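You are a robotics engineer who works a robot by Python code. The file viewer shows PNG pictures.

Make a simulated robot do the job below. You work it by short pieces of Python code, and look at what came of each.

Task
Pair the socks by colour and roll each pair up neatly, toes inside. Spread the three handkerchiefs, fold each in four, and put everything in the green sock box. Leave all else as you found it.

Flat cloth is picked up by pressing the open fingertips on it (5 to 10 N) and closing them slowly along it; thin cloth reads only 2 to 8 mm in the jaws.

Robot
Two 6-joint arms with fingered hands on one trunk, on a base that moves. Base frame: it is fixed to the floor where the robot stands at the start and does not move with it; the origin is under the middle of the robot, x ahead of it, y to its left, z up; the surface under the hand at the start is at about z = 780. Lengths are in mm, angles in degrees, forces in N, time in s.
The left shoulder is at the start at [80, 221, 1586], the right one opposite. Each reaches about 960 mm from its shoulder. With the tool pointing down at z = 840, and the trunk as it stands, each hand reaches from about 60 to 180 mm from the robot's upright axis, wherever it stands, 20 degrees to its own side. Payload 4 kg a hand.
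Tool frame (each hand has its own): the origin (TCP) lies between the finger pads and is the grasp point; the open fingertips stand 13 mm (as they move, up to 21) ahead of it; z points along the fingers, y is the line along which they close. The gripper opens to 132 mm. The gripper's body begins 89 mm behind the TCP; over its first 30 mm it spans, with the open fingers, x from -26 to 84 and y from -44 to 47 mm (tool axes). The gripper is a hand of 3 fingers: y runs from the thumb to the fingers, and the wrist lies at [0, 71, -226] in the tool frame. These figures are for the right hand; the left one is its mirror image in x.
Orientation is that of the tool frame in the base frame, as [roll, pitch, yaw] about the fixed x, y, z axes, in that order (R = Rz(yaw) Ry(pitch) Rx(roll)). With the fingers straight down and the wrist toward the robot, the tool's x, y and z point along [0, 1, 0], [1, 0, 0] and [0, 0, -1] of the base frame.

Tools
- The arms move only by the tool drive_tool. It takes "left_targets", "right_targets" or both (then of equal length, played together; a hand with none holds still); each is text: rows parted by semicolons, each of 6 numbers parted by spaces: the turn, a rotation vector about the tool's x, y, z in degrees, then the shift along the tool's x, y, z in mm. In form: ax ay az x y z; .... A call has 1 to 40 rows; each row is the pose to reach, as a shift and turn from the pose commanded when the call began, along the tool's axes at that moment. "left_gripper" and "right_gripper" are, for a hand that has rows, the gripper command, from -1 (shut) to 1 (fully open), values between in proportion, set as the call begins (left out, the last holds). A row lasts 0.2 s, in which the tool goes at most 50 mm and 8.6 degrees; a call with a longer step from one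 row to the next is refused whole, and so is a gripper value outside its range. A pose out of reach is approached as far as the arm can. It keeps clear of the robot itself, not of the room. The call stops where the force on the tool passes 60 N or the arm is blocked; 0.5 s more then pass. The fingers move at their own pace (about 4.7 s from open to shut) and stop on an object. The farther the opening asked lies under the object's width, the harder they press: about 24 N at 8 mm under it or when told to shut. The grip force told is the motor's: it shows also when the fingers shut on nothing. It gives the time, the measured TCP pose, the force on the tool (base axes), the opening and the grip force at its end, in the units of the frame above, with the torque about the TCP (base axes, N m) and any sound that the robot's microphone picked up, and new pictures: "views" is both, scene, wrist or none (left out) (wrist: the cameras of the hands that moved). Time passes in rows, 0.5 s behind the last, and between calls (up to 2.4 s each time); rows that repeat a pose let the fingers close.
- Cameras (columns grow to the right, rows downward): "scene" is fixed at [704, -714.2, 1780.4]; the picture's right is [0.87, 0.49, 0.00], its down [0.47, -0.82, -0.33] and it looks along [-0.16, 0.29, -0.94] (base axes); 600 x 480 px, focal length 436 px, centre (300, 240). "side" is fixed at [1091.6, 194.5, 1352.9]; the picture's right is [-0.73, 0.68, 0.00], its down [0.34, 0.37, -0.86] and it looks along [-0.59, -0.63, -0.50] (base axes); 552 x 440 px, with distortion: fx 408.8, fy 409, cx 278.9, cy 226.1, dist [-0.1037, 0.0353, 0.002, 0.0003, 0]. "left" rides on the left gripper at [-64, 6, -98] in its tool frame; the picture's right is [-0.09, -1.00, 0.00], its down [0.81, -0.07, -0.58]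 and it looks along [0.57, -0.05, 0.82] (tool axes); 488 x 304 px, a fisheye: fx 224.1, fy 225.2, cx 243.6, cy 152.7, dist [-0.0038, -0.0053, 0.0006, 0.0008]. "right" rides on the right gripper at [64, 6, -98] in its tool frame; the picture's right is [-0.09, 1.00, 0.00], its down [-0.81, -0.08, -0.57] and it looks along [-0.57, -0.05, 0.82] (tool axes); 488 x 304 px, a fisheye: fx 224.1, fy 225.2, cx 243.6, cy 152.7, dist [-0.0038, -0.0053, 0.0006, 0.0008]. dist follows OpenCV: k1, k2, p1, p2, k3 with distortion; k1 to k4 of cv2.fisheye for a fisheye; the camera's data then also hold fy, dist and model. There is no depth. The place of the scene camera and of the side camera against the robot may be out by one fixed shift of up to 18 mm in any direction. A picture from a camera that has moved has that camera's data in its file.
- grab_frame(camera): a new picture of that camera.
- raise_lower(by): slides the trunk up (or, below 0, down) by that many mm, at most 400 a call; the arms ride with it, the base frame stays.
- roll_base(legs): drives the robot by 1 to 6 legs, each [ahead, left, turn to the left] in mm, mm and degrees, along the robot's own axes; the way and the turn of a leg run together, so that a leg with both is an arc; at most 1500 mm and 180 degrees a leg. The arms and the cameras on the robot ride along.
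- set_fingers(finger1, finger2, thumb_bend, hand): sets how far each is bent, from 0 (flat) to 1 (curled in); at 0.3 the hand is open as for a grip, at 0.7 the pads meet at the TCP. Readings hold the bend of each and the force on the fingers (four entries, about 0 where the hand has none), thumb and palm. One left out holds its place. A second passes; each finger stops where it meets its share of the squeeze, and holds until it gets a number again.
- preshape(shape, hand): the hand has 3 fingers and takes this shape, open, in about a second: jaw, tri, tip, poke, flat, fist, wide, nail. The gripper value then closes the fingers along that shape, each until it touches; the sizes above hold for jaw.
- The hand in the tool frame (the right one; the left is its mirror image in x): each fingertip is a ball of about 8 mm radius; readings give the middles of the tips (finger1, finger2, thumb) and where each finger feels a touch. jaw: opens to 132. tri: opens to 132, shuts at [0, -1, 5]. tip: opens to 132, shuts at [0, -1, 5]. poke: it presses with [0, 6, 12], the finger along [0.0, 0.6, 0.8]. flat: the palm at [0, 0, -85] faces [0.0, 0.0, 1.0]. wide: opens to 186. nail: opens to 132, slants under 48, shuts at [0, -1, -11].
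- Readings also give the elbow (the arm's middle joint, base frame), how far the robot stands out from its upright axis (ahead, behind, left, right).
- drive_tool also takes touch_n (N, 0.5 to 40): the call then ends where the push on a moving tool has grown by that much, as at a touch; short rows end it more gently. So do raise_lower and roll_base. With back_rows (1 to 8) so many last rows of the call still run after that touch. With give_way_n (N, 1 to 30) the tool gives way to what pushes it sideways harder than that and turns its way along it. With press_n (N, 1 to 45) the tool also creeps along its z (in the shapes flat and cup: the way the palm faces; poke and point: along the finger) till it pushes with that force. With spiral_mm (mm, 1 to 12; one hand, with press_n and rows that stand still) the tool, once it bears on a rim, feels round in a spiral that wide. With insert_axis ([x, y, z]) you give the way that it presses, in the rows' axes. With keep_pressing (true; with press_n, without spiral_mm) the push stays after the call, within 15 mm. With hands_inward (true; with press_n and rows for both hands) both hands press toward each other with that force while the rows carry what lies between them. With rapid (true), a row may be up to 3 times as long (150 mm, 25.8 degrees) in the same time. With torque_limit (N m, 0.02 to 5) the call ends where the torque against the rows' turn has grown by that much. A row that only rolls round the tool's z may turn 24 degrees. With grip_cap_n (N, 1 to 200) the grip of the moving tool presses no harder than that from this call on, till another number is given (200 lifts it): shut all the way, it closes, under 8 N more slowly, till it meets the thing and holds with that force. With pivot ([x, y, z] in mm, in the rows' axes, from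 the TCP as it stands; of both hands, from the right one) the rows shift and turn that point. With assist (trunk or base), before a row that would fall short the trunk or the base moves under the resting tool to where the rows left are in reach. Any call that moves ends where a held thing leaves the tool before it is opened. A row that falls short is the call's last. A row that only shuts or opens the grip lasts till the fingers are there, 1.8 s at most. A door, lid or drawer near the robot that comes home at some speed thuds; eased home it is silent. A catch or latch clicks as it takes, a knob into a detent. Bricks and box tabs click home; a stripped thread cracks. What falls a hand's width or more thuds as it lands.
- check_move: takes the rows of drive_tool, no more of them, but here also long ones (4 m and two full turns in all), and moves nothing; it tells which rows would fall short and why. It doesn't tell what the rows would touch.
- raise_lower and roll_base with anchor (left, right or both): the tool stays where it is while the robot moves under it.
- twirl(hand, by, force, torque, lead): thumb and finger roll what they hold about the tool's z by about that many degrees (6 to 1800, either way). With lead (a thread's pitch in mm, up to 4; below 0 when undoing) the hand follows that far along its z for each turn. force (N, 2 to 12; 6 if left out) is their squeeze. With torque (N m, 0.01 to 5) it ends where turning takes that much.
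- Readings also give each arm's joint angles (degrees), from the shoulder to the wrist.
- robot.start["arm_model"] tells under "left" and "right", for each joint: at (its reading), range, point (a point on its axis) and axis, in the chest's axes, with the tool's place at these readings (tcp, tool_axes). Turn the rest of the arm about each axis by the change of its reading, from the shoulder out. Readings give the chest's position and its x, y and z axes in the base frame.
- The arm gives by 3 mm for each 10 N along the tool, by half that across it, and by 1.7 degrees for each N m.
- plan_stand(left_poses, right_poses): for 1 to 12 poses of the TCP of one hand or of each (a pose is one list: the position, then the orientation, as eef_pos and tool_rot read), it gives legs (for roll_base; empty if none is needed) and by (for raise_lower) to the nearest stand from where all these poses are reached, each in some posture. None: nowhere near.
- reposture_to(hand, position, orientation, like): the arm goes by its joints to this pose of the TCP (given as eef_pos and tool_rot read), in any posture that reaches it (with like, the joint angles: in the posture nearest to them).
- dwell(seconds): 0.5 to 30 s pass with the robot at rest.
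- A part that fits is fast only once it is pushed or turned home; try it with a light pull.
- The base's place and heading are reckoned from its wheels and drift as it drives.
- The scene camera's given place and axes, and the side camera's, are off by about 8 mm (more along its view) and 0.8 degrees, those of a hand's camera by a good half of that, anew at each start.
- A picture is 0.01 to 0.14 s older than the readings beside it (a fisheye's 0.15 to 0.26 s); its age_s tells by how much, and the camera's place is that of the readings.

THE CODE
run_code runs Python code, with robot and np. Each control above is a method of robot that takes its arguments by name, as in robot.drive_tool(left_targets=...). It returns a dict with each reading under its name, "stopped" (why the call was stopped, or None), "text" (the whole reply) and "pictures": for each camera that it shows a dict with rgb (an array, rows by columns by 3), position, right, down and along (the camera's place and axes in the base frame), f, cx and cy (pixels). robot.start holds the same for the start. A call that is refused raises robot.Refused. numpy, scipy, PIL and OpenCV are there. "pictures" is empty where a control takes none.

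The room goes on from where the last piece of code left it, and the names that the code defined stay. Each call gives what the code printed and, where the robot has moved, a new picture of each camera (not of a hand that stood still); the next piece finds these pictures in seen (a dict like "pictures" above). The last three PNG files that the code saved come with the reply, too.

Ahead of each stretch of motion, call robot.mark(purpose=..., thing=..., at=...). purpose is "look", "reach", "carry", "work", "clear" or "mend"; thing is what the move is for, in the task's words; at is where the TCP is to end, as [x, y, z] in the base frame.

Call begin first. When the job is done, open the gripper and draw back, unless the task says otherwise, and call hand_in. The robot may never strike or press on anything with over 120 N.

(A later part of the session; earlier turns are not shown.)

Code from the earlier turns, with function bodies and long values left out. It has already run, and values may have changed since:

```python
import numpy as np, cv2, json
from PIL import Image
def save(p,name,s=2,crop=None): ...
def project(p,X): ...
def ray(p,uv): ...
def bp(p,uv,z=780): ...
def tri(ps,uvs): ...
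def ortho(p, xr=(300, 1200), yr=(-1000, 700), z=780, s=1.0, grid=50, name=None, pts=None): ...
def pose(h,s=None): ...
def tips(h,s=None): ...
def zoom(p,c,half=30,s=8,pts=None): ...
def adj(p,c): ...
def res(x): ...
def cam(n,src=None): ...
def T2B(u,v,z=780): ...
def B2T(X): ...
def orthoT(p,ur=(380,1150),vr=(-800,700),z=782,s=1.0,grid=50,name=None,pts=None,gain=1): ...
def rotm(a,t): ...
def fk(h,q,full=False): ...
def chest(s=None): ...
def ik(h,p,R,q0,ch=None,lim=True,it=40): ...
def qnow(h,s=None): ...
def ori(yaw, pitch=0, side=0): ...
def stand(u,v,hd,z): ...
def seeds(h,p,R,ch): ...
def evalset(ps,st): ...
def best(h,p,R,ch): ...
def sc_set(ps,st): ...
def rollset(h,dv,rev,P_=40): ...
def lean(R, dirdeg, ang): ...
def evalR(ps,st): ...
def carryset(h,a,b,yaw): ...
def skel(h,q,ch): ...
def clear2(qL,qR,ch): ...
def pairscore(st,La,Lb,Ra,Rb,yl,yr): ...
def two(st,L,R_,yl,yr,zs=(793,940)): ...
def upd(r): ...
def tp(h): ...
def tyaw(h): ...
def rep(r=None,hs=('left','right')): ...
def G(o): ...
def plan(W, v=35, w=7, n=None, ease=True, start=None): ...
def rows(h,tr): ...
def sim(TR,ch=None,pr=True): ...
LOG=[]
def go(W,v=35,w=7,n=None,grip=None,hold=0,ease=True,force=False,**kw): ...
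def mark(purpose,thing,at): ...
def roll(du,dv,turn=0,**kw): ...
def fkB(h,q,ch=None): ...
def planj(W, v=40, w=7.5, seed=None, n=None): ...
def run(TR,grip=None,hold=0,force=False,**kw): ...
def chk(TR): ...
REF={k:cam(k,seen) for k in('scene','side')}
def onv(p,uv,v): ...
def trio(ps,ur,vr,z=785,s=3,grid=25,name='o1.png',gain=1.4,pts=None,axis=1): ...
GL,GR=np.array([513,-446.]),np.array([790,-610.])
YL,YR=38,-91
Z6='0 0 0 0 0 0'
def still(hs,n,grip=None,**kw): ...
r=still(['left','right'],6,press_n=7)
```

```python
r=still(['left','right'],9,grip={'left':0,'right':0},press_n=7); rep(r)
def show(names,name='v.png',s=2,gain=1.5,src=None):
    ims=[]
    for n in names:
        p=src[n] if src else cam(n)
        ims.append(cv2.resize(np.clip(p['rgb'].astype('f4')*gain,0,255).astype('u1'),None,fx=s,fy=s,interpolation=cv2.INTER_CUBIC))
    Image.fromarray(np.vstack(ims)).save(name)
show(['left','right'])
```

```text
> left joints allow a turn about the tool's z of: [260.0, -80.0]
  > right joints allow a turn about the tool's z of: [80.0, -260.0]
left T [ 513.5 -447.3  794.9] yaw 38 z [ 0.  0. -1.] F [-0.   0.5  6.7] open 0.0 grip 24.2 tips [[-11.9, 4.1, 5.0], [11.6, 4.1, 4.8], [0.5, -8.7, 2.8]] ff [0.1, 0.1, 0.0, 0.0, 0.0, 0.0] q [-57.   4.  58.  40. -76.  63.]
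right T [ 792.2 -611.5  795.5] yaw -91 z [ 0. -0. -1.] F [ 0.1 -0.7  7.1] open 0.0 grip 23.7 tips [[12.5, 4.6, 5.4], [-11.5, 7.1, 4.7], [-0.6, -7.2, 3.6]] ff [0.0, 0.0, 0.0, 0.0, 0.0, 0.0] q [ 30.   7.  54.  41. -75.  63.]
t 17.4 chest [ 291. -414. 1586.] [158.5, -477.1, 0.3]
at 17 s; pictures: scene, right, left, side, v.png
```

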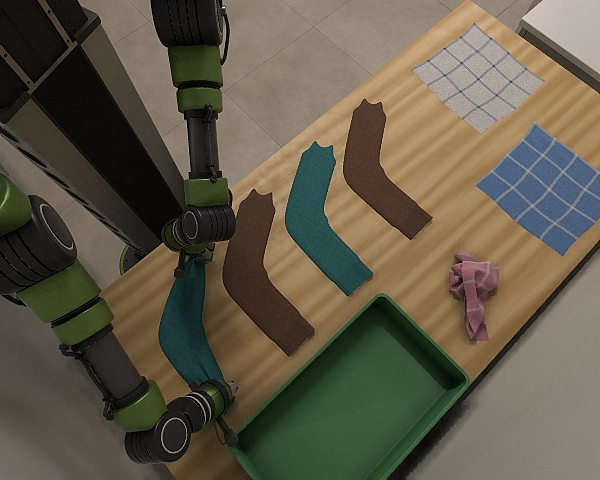

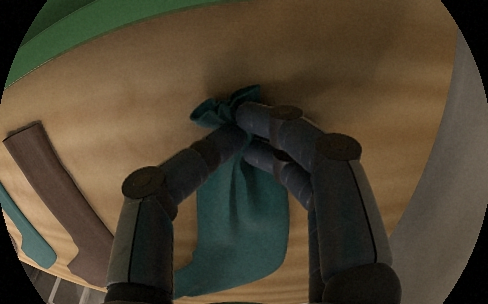

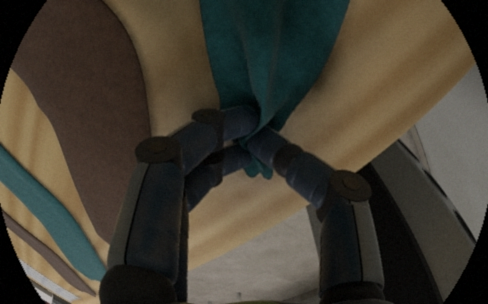

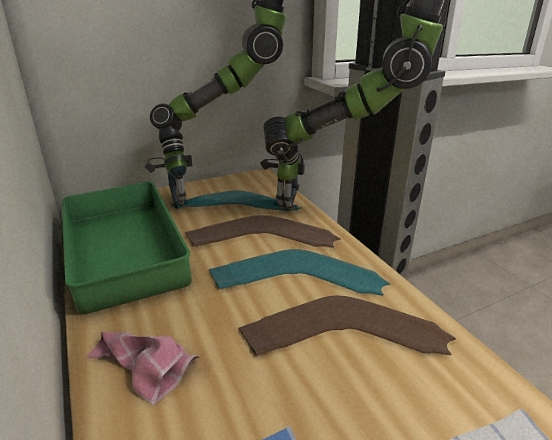

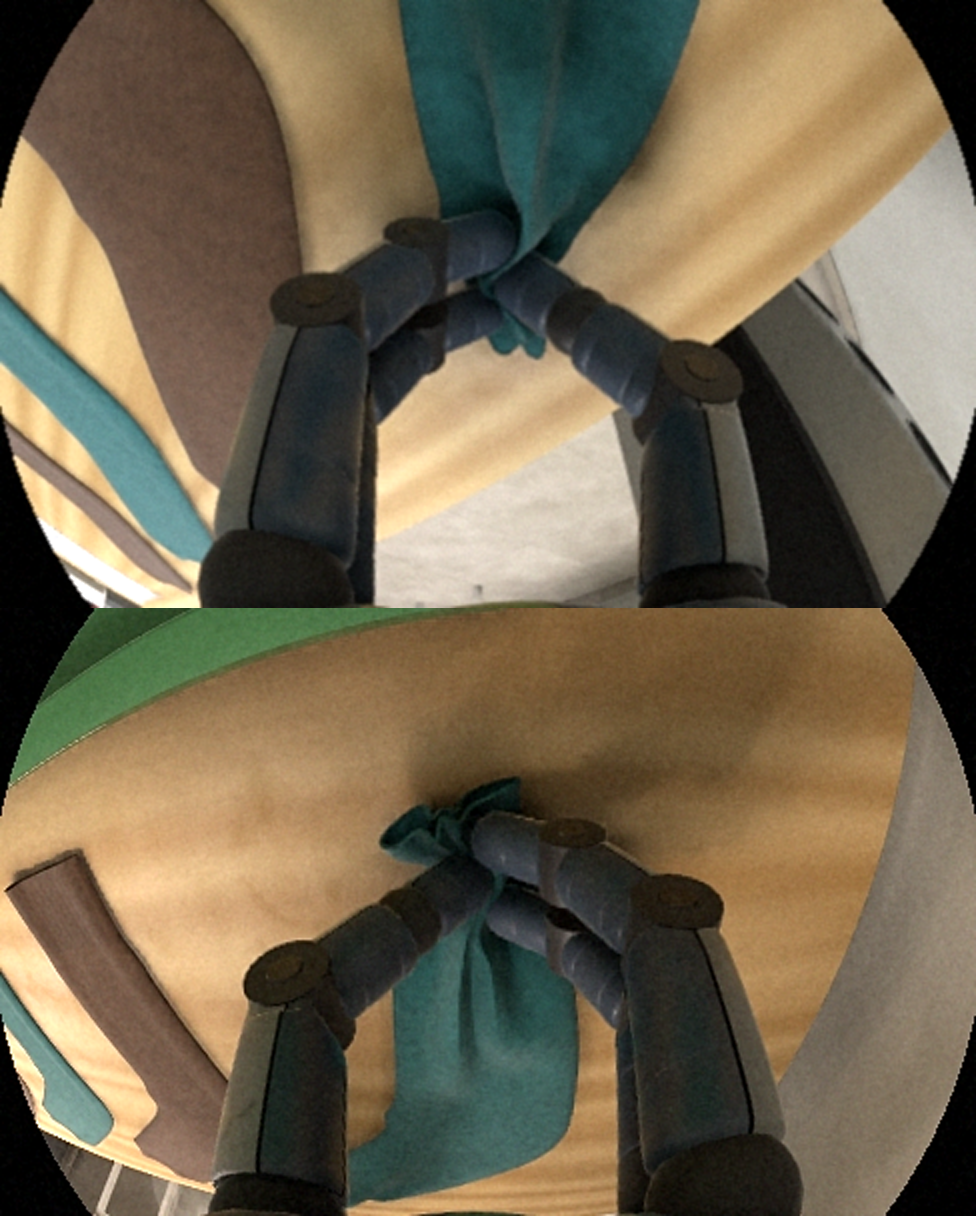

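```python
GL,GR=tp('left')[:2],tp('right')[:2]
mark('carry','far teal sock',(790,-222,800))
r=run(plan({'left':[((*(GL+[0,3]),880),lean(ori(YL),0,7)),((*(GL+[0,45]),945),lean(ori(YL),0,14))],'right':[((*(GR+[-3,5]),880),lean(ori(YR),0,7)),((*(GR+[-3,47]),945),lean(ori(YR),0,14))]},v=25)); rep(r)
def fixed(n,c,half,s=4,gain=1.3):
    p=cam(n); uv=project(p,T2B(*c)); im=p['rgb']
    M=np.array([[s,0,-(uv[0]-half[0])*s],[0,s,-(uv[1]-half[1])*s]],float)
    return np.clip(cv2.warpAffine(im,M,(2*half[0]*s,2*half[1]*s),flags=cv2.INTER_CUBIC).astype('f4')*gain,0,255).astype('u1')
def both(c,half=(110,90),s=4,name='f.png',gain=1.3):
    Image.fromarray(np.hstack([fixed('scene',c,half,s,gain),fixed('side',c,half,s,gain)])).save(name)
both((640,-480,870))
```

```text
sim left 9 rows, err 0.2 margins [ 47.  51.  41. 124.  26.  96.] end [-57. -15. 106.  30. -89.  75.]
sim right 9 rows, err 0.2 margins [ 77.  55.  47. 122.  31.  96.] end [ 24. -11. 100.  42. -82.  76.]
arm clearance 217
  > left joints allow a turn about the tool's z of: [50.0, -80.0]
  > right joints allow a turn about the tool's z of: [70.0, -70.0]
left T [ 512.8 -402.   942.6] yaw 39 z [ 0.24  0.   -0.97] F [-0.4 -0.   0.1] open 0.0 grip 23.9 tips [[-11.9, 4.1, 5.0], [11.6, 4.1, 4.8], [0.5, -8.7, 2.8]] ff [0.0, 0.0, 0.0, 0.0, 0.0, 0.0] q [-58. -16. 106.  30. -89.  75.]
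right T [ 787.7 -564.4  942.5] yaw -91 z [ 0.24 -0.   -0.97] F [-0.7  0.5  0.7] open 0.0 grip 24.5 tips [[12.5, 4.6, 5.4], [-11.5, 7.1, 4.7], [-0.6, -7.2, 3.6]] ff [0.1, 0.1, 0.1, 0.0, 0.0, 0.1] q [ 23. -12. 100.  42. -82.  76.]
t 19.9 chest [ 291. -414. 1586.] [158.5, -477.1, 0.3]
at 20 s; pictures: scene, right, left, side, f.png
```

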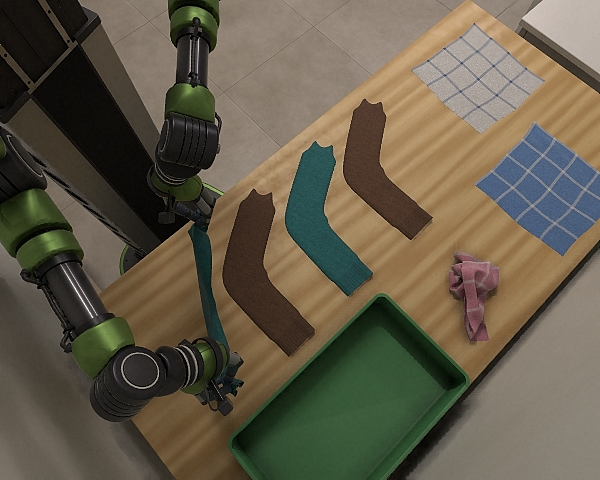

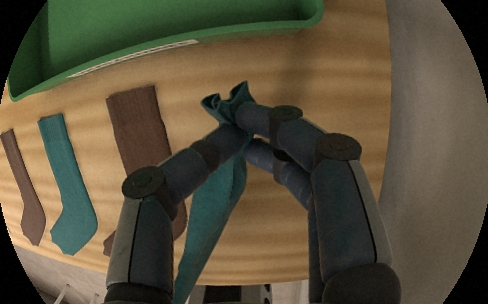

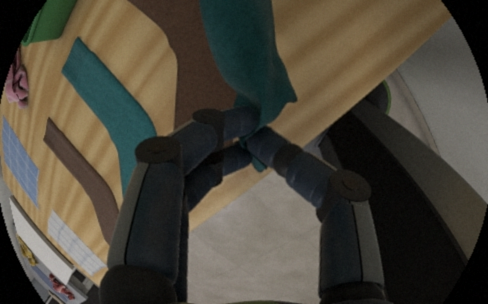

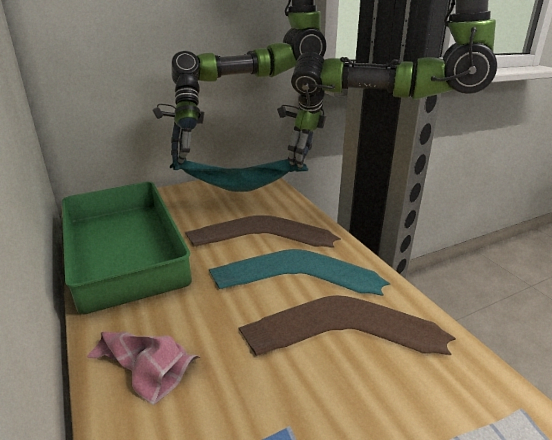

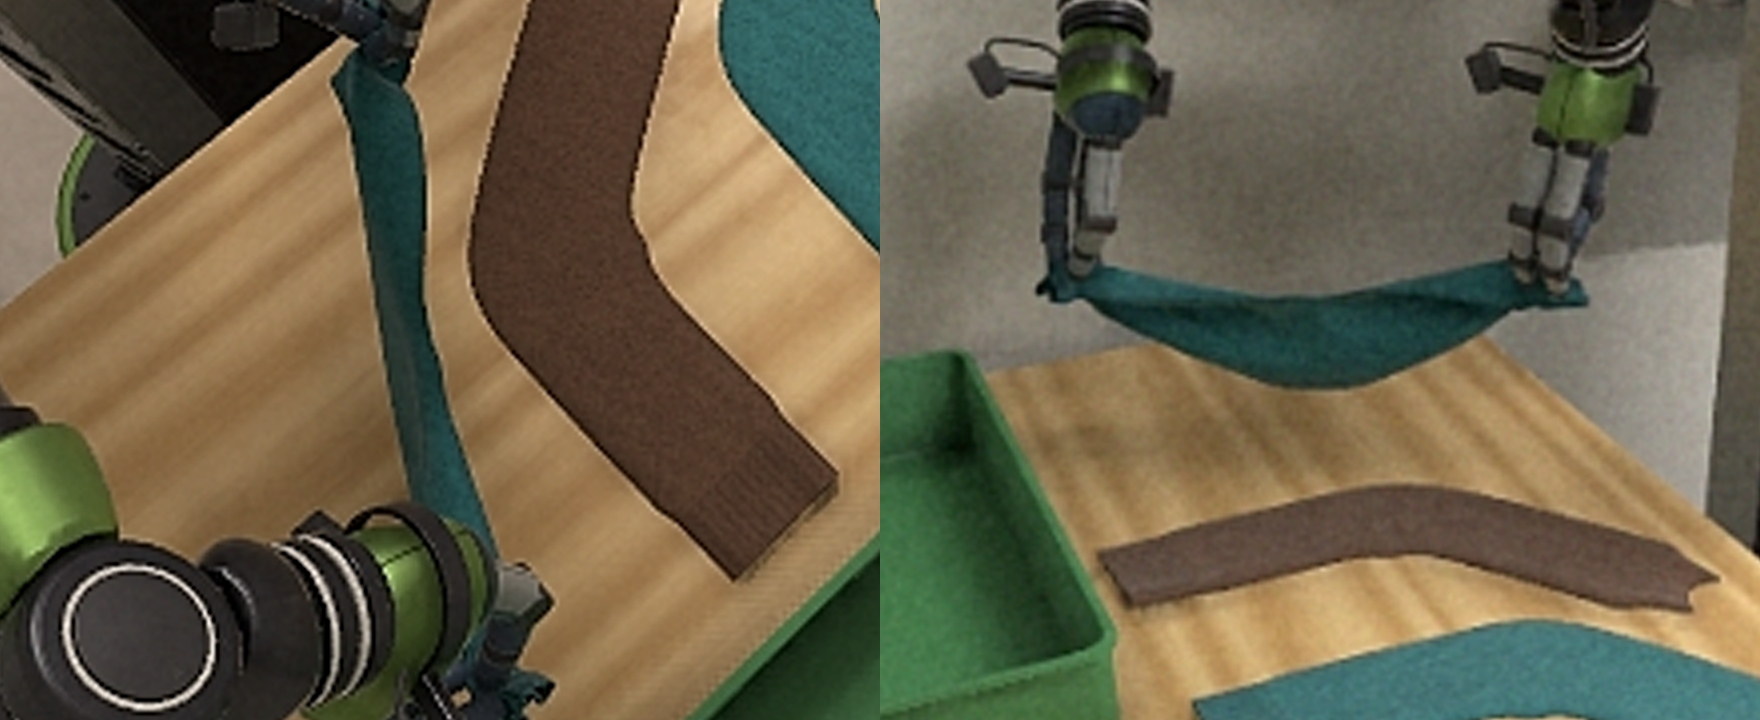

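```python
sd=cam('side'); c=project(sd,T2B(640,-480,870))
def onplane(p,uv,a,b):
    o=B2T(p['position']); w=B2T(ray(p,uv)); n=np.array([b[1]-a[1],a[0]-b[0],0]); return o+w*((np.r_[a[:2],0]-o)@n)/(w@n)
for px in[(1320,388),(1320,298)]:
    print(onplane(sd,c+np.array([(px[0]-880)/4-110,px[1]/4-90]),tp('left')-[5,-6,0],tp('right')-[5,-6,0]).round())
r=roll(0,200); rep(r)
trio([REF['scene'],cam('left')],(420,720),(-330,50),name='o1.png',s=2)
trio([REF['scene'],cam('right')],(560,860),(-480,-100),name='o2.png',s=2)
```

```text
[ 643. -476.  851.]
[ 640. -474.  918.]
left T [ 510.1 -200.5  942.3] yaw 38 z [ 0.24  0.   -0.97] F [-0.4 -0.  -0.1] open 0.0 grip 23.8 tips [[-11.9, 4.1, 5.0], [11.6, 4.1, 4.8], [0.5, -8.7, 2.8]] ff [0.1, 0.0, 0.1, 0.0, 0.1, 0.0] q [-58. -16. 106.  30. -89.  75.]
right T [ 784.3 -364.3  942.5] yaw -91 z [ 0.24 -0.   -0.97] F [-0.1  0.1 -0.2] open 0.0 grip 24.0 tips [[12.5, 4.6, 5.4], [-11.5, 7.1, 4.7], [-0.6, -7.2, 3.6]] ff [0.0, 0.1, 0.0, 0.1, 0.0, 0.1] q [ 23. -12. 100.  42. -82.  76.]
t 22.2 chest [ 289. -211. 1586.] [212.5, -284.4, 0.1]
at 22 s; pictures: scene, right, left, side, o1.png, o2.png
```

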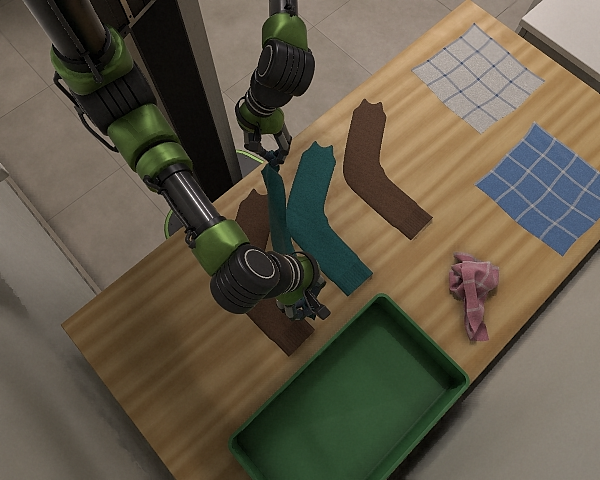

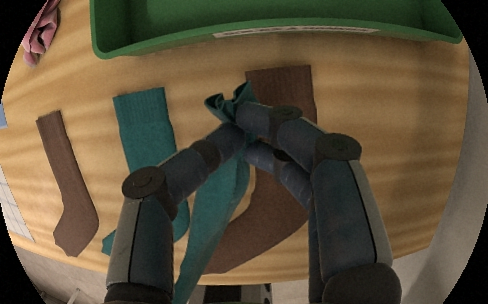

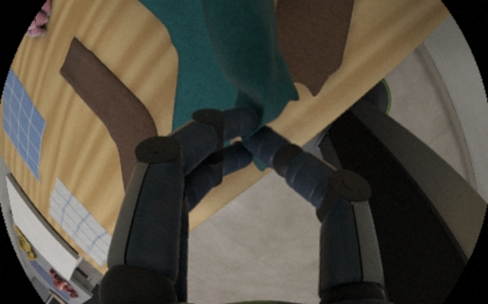

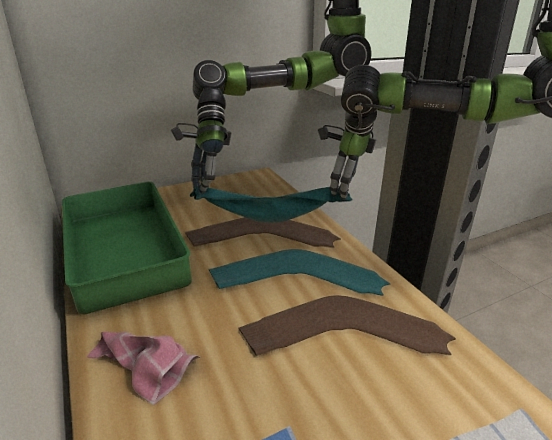

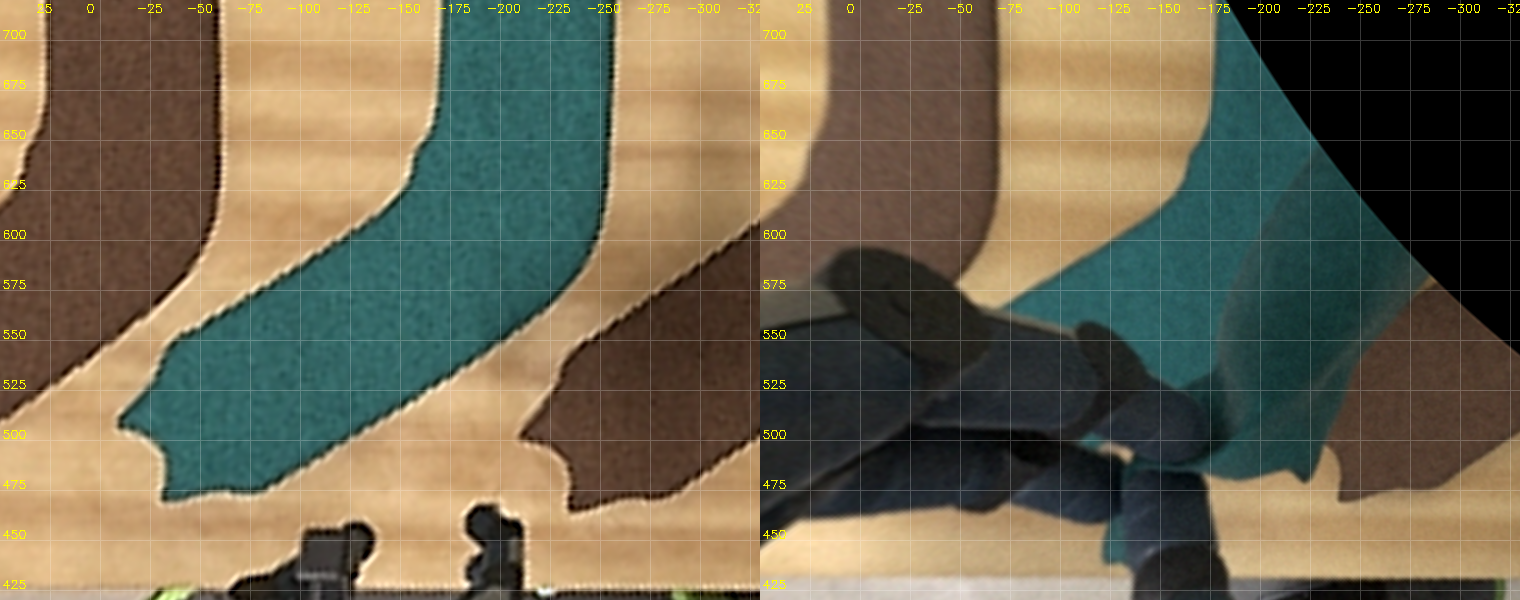

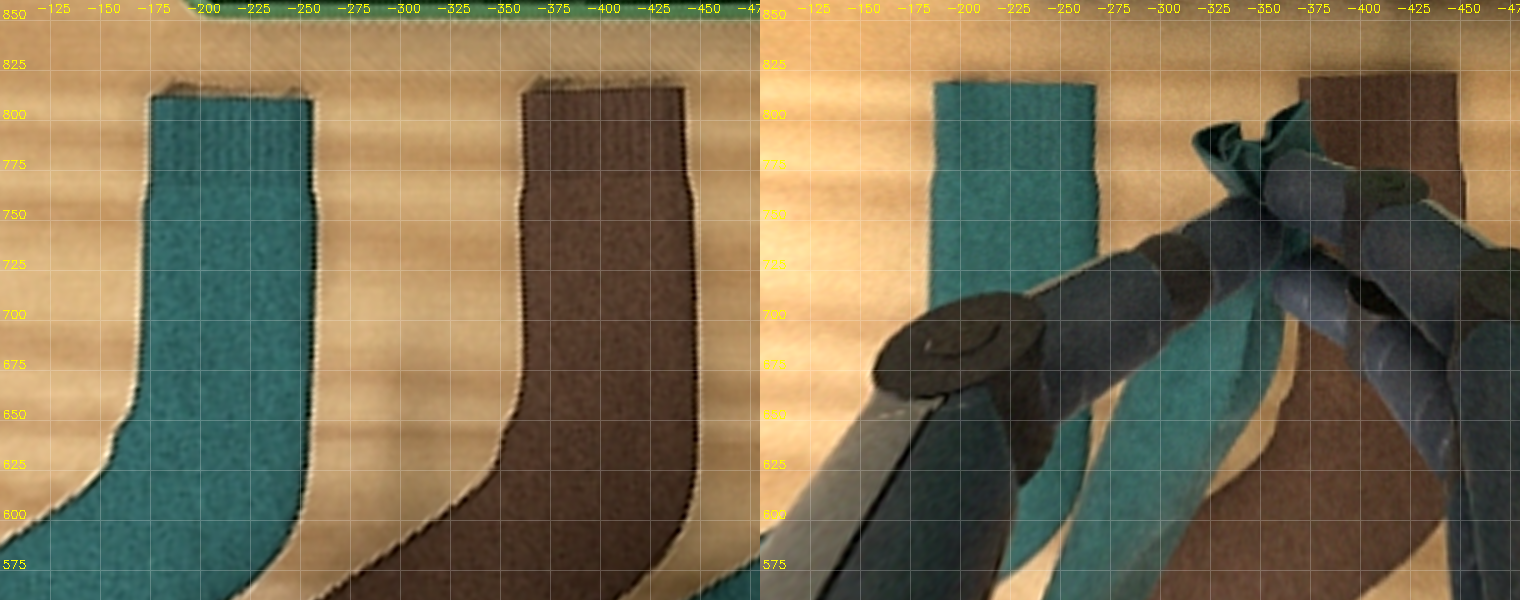

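```python
nrm=np.array([-0.507,-0.862]); ch_=np.array([0.862,-0.507])
FL,FR=GL+[0,386]+3*ch_,GR+[0,386]-3*ch_
prof=[(108,885,9),(85,862,7),(42,835,3),(8,812,0),(0,803,0)]
W={'left':[((*(FL+n*nrm),z),lean(ori(YL),0,k)) for n,z,k in prof],'right':[((*(FR+n*nrm),z),lean(ori(YR),0,k)) for n,z,k in prof]}
mark('carry','far teal sock',(*FR,803))
r=run(plan(W,v=18)); rep(r)
both((640,-130,790))
```

```text
sim left 16 rows, err 0.3 margins [ 49.  45.  42. 131.  20.  97.] end [-26.  -8.  73.  28. -94.  42.]
sim right 16 rows, err 0.3 margins [ 84.  51.  48. 118.  34.  87.] end [  1.   8.  54.  46. -59.  83.]
arm clearance 222
  > left joints allow a turn about the tool's z of: [220.0, -100.0]
  > right joints allow a turn about the tool's z of: [50.0, -80.0]
left T [515.8 -64.6 803.3] yaw 38 z [ 0.    0.01 -1.  ] F [-0.1  0.2  0.2] open 0.0 grip 23.7 tips [[-11.9, 4.1, 5.0], [11.6, 4.1, 4.8], [0.5, -8.7, 2.8]] ff [0.0, 0.1, 0.0, 0.0, 0.1, 0.0] q [-26.  -9.  74.  28. -94.  42.]
right T [ 790.1 -225.7  803.2] yaw -91 z [ 0.01  0.   -1.  ] F [ 0.2 -0.   0.3] open 0.0 grip 24.4 tips [[12.5, 4.6, 5.4], [-11.5, 7.1, 4.7], [-0.6, -7.2, 3.6]] ff [0.0, 0.1, 0.0, 0.0, 0.0, 0.0] q [  1.   7.  56.  46. -58.  84.]
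t 26.6 chest [ 289. -213. 1586.] [212.5, -284.6, 0.1]
at 27 s; pictures: scene, right, left, side, f.png
```

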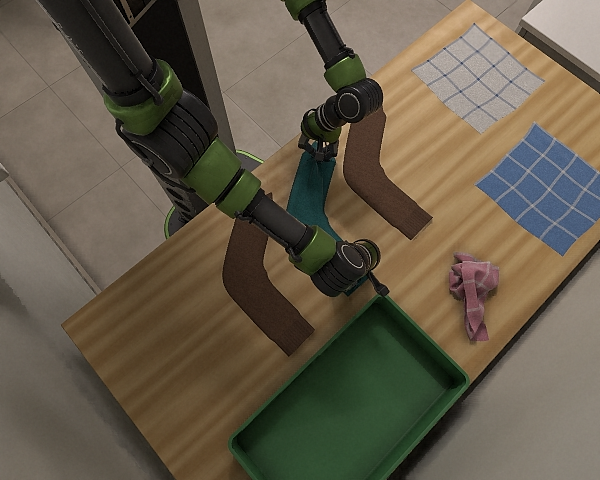

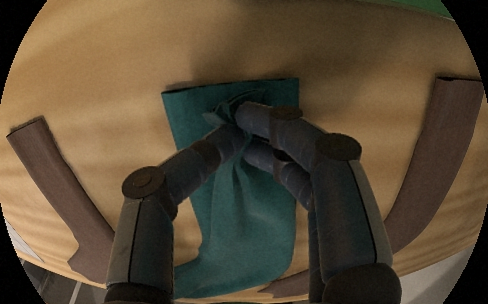

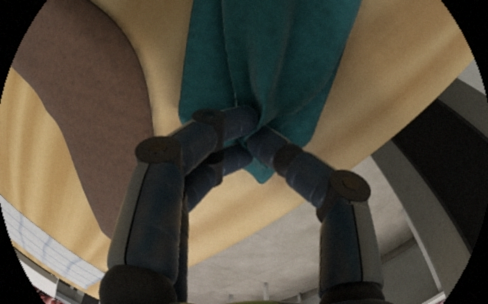

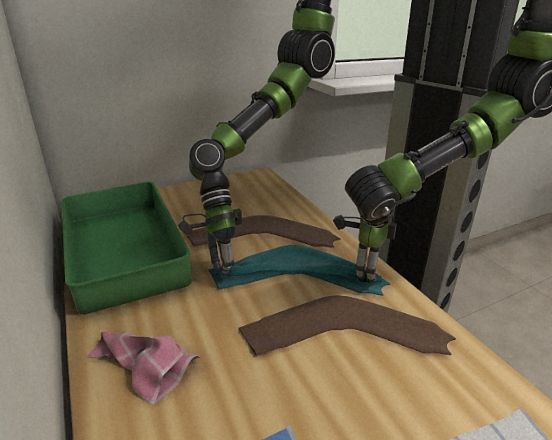

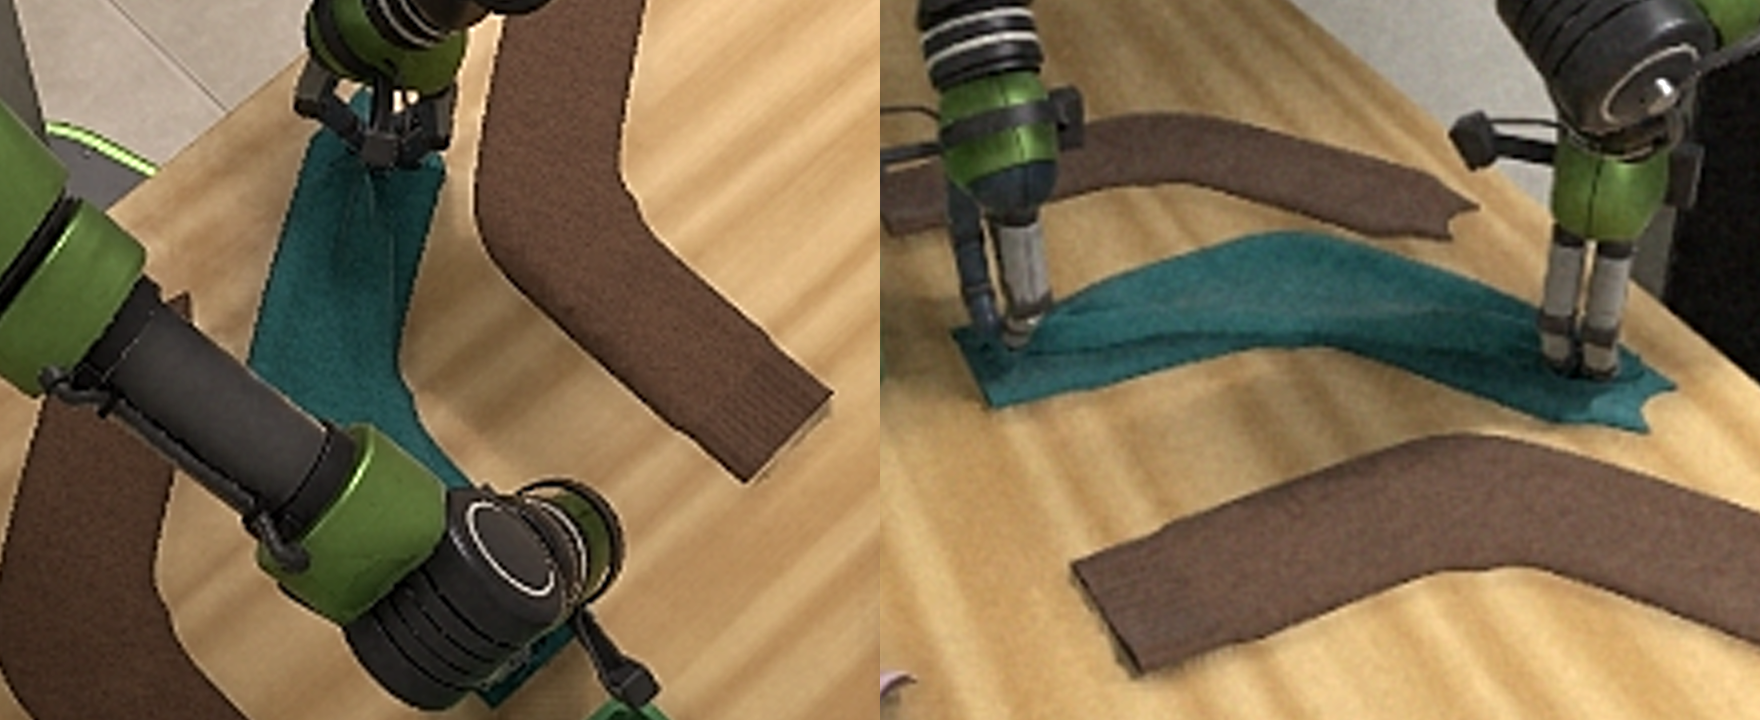

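```python
mark('clear','teal socks',(*FR,800))
r=run(plan({'left':[((*tp('left')[:2],799),None)],'right':[((*tp('right')[:2],799),None)]},n=2)); rep(r)
r=still(['left','right'],8,grip={'left':42,'right':42}); rep(r)
show(['left','right'])
```

```text
sim left 2 rows, err 0.0 margins [ 81.  58.  70. 136.  22. 130.] end [-26.  -8.  72.  28. -93.  42.]
sim right 2 rows, err 0.1 margins [106.  74.  51. 117.  57.  89.] end [  1.   8.  53.  47. -58.  82.]
arm clearance 257
  > left joints allow a turn about the tool's z of: [220.0, -100.0]
  > right joints allow a turn about the tool's z of: [50.0, -70.0]
left T [516.4 -65.5 799. ] yaw 38 z [ 0.    0.01 -1.  ] F [0.1 0.4 1.3] open 0.0 grip 23.6 tips [[-11.9, 4.1, 5.0], [11.6, 4.1, 4.8], [0.5, -8.7, 2.8]] ff [0.1, 0.0, 0.0, 0.0, 0.0, 0.0] q [-26.  -8.  72.  28. -93.  42.]
right T [ 789.4 -225.1  799.4] yaw -91 z [ 0.01  0.   -1.  ] F [-0.8 -0.2  2.3] open 0.0 grip 24.0 tips [[12.5, 4.6, 5.4], [-11.5, 7.1, 4.7], [-0.6, -7.2, 3.6]] ff [0.1, 0.0, 0.0, 0.1, 0.1, 0.1] q [  0.   8.  54.  46. -58.  83.]
t 27.6 chest [ 289. -213. 1586.] [212.5, -284.6, 0.1]
  > left joints allow a turn about the tool's z of: [220.0, -100.0]
  > right joints allow a turn about the tool's z of: [50.0, -70.0]
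left T [516.4 -64.8 798.6] yaw 38 z [ 0.  0. -1.] F [-0.4  0.3  0.6] open 42.6 grip 0.0 tips [[-11.9, 29.1, 5.4], [11.8, 29.2, 4.2], [-0.4, -30.1, 4.1]] ff [0.0, 0.1, 0.0, 0.0, 0.0, 0.0] q [-26.  -8.  72.  28. -93.  41.]
right T [ 789.6 -225.   798.9] yaw -91 z [ 0.01  0.   -1.  ] F [-0.5 -0.2  0.5] open 33.3 grip 0.6 tips [[12.0, 24.7, 5.2], [-12.2, 24.2, 5.3], [0.0, -26.4, 4.8]] ff [0.0, 0.0, 0.0, 0.0, 0.0, 0.0] q [  0.   8.  54.  47. -58.  83.]
t 30.0 chest [ 289. -213. 1586.] [212.5, -284.6, 0.1]
at 30 s; pictures: scene, right, left, side, v.png
```

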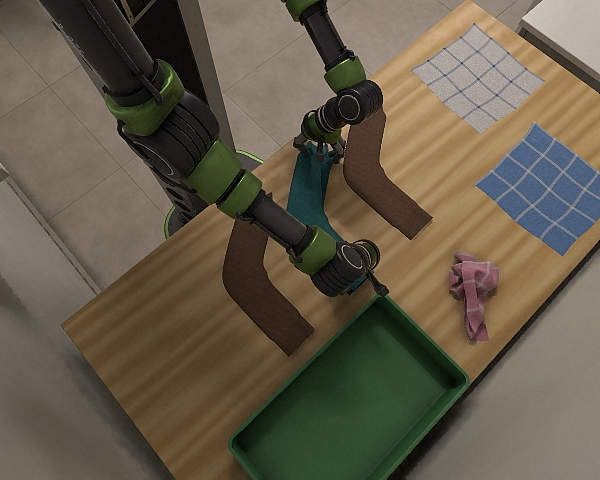

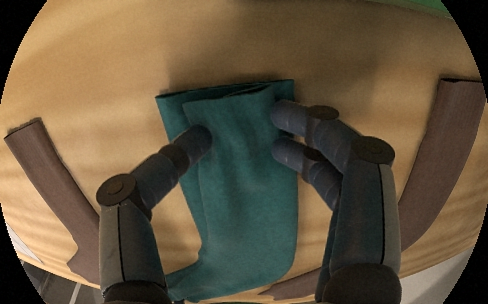

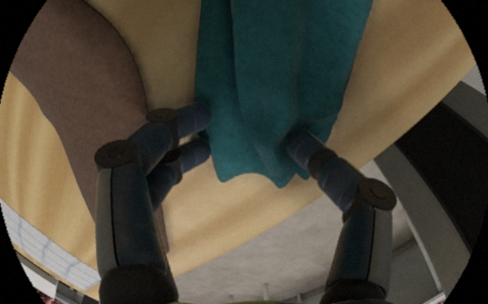

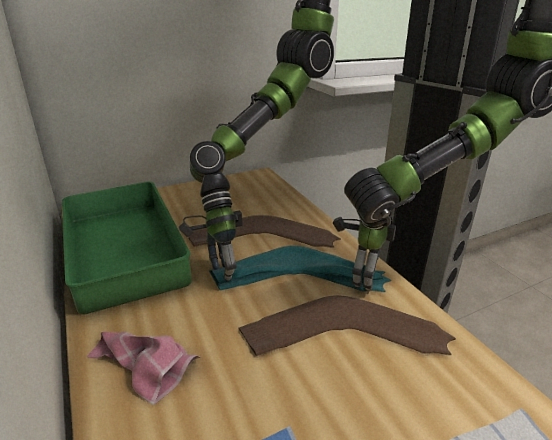

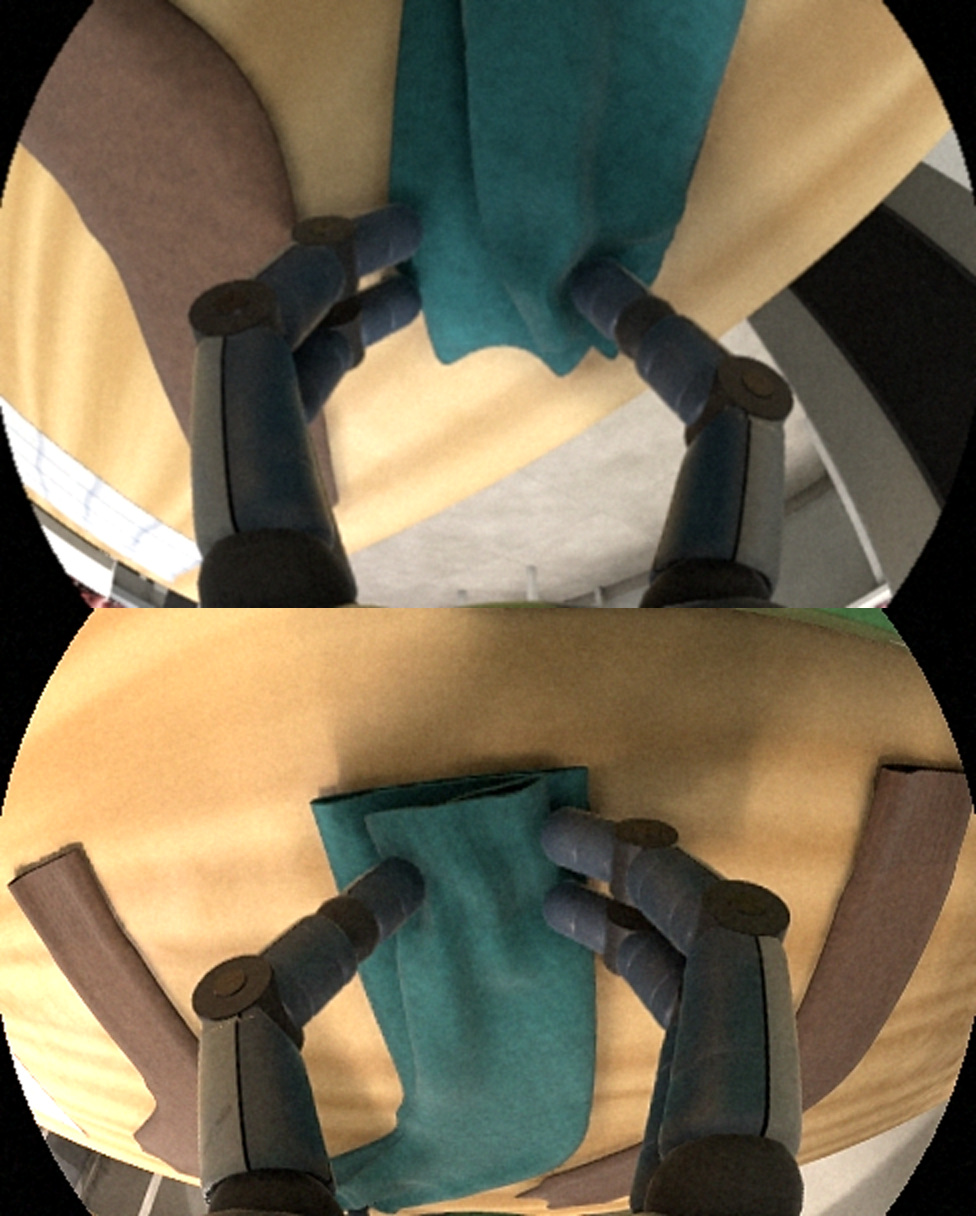

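```python
GL,GR=np.array([511,-262.]),np.array([793,-409.])
mark('reach','right brown sock',(*GR,797))
a,b=tp('left'),tp('right')
r=run(plan({'left':[((a[0],a[1]-4,830),None),((513,-160,860),None),((*GL,840),ori(YL))],'right':[((b[0],b[1]-4,830),None),((790,-320,860),None),((*GR,840),ori(YR))]},v=35),grip={'left':42,'right':42}); rep(r)
trio([cam('left'),cam('right')],(420,860),(-500,-150),name='o1.png',s=2.2)
trio([cam('scene'),cam('side')],(420,860),(-300,50),name='o2.png',s=2.2,z=790)
```

```text
sim left 9 rows, err 0.0 margins [ 48.  55.  62. 124.  17. 102.] end [-59.   2.  69.  40. -82.  70.]
sim right 9 rows, err 0.3 margins [ 78.  66.  57. 119.  33.  84.] end [ 29.   4.  67.  40. -82.  69.]
arm clearance 240
  > left joints allow a turn about the tool's z of: [260.0, -80.0]
  > right joints allow a turn about the tool's z of: [80.0, -260.0]
left T [ 511.3 -262.8  841. ] yaw 38 z [ 0. -0. -1.] F [-0.5  0.3 -0.3] open 42.2 grip 0.0 tips [[-11.9, 29.1, 5.4], [11.8, 29.2, 4.2], [-0.4, -30.1, 4.1]] ff [0.1, 0.0, 0.1, 0.0, 0.1, 0.0] q [-59.   1.  70.  40. -82.  70.]
right T [ 794.3 -409.7  839.7] yaw -91 z [-0.01 -0.   -1.  ] F [-0.7  0.1  1.3] open 40.9 grip 0.2 tips [[12.5, 28.3, 6.4], [-11.7, 29.1, 5.0], [0.4, -30.3, 3.8]] ff [0.1, 0.0, 0.0, 0.1, 0.0, 0.1] q [ 29.   4.  67.  39. -83.  69.]
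t 32.6 chest [ 289. -214. 1586.] [212.4, -284.6, 0.1]
at 33 s; pictures: scene, right, left, side, o1.png, o2.png
```

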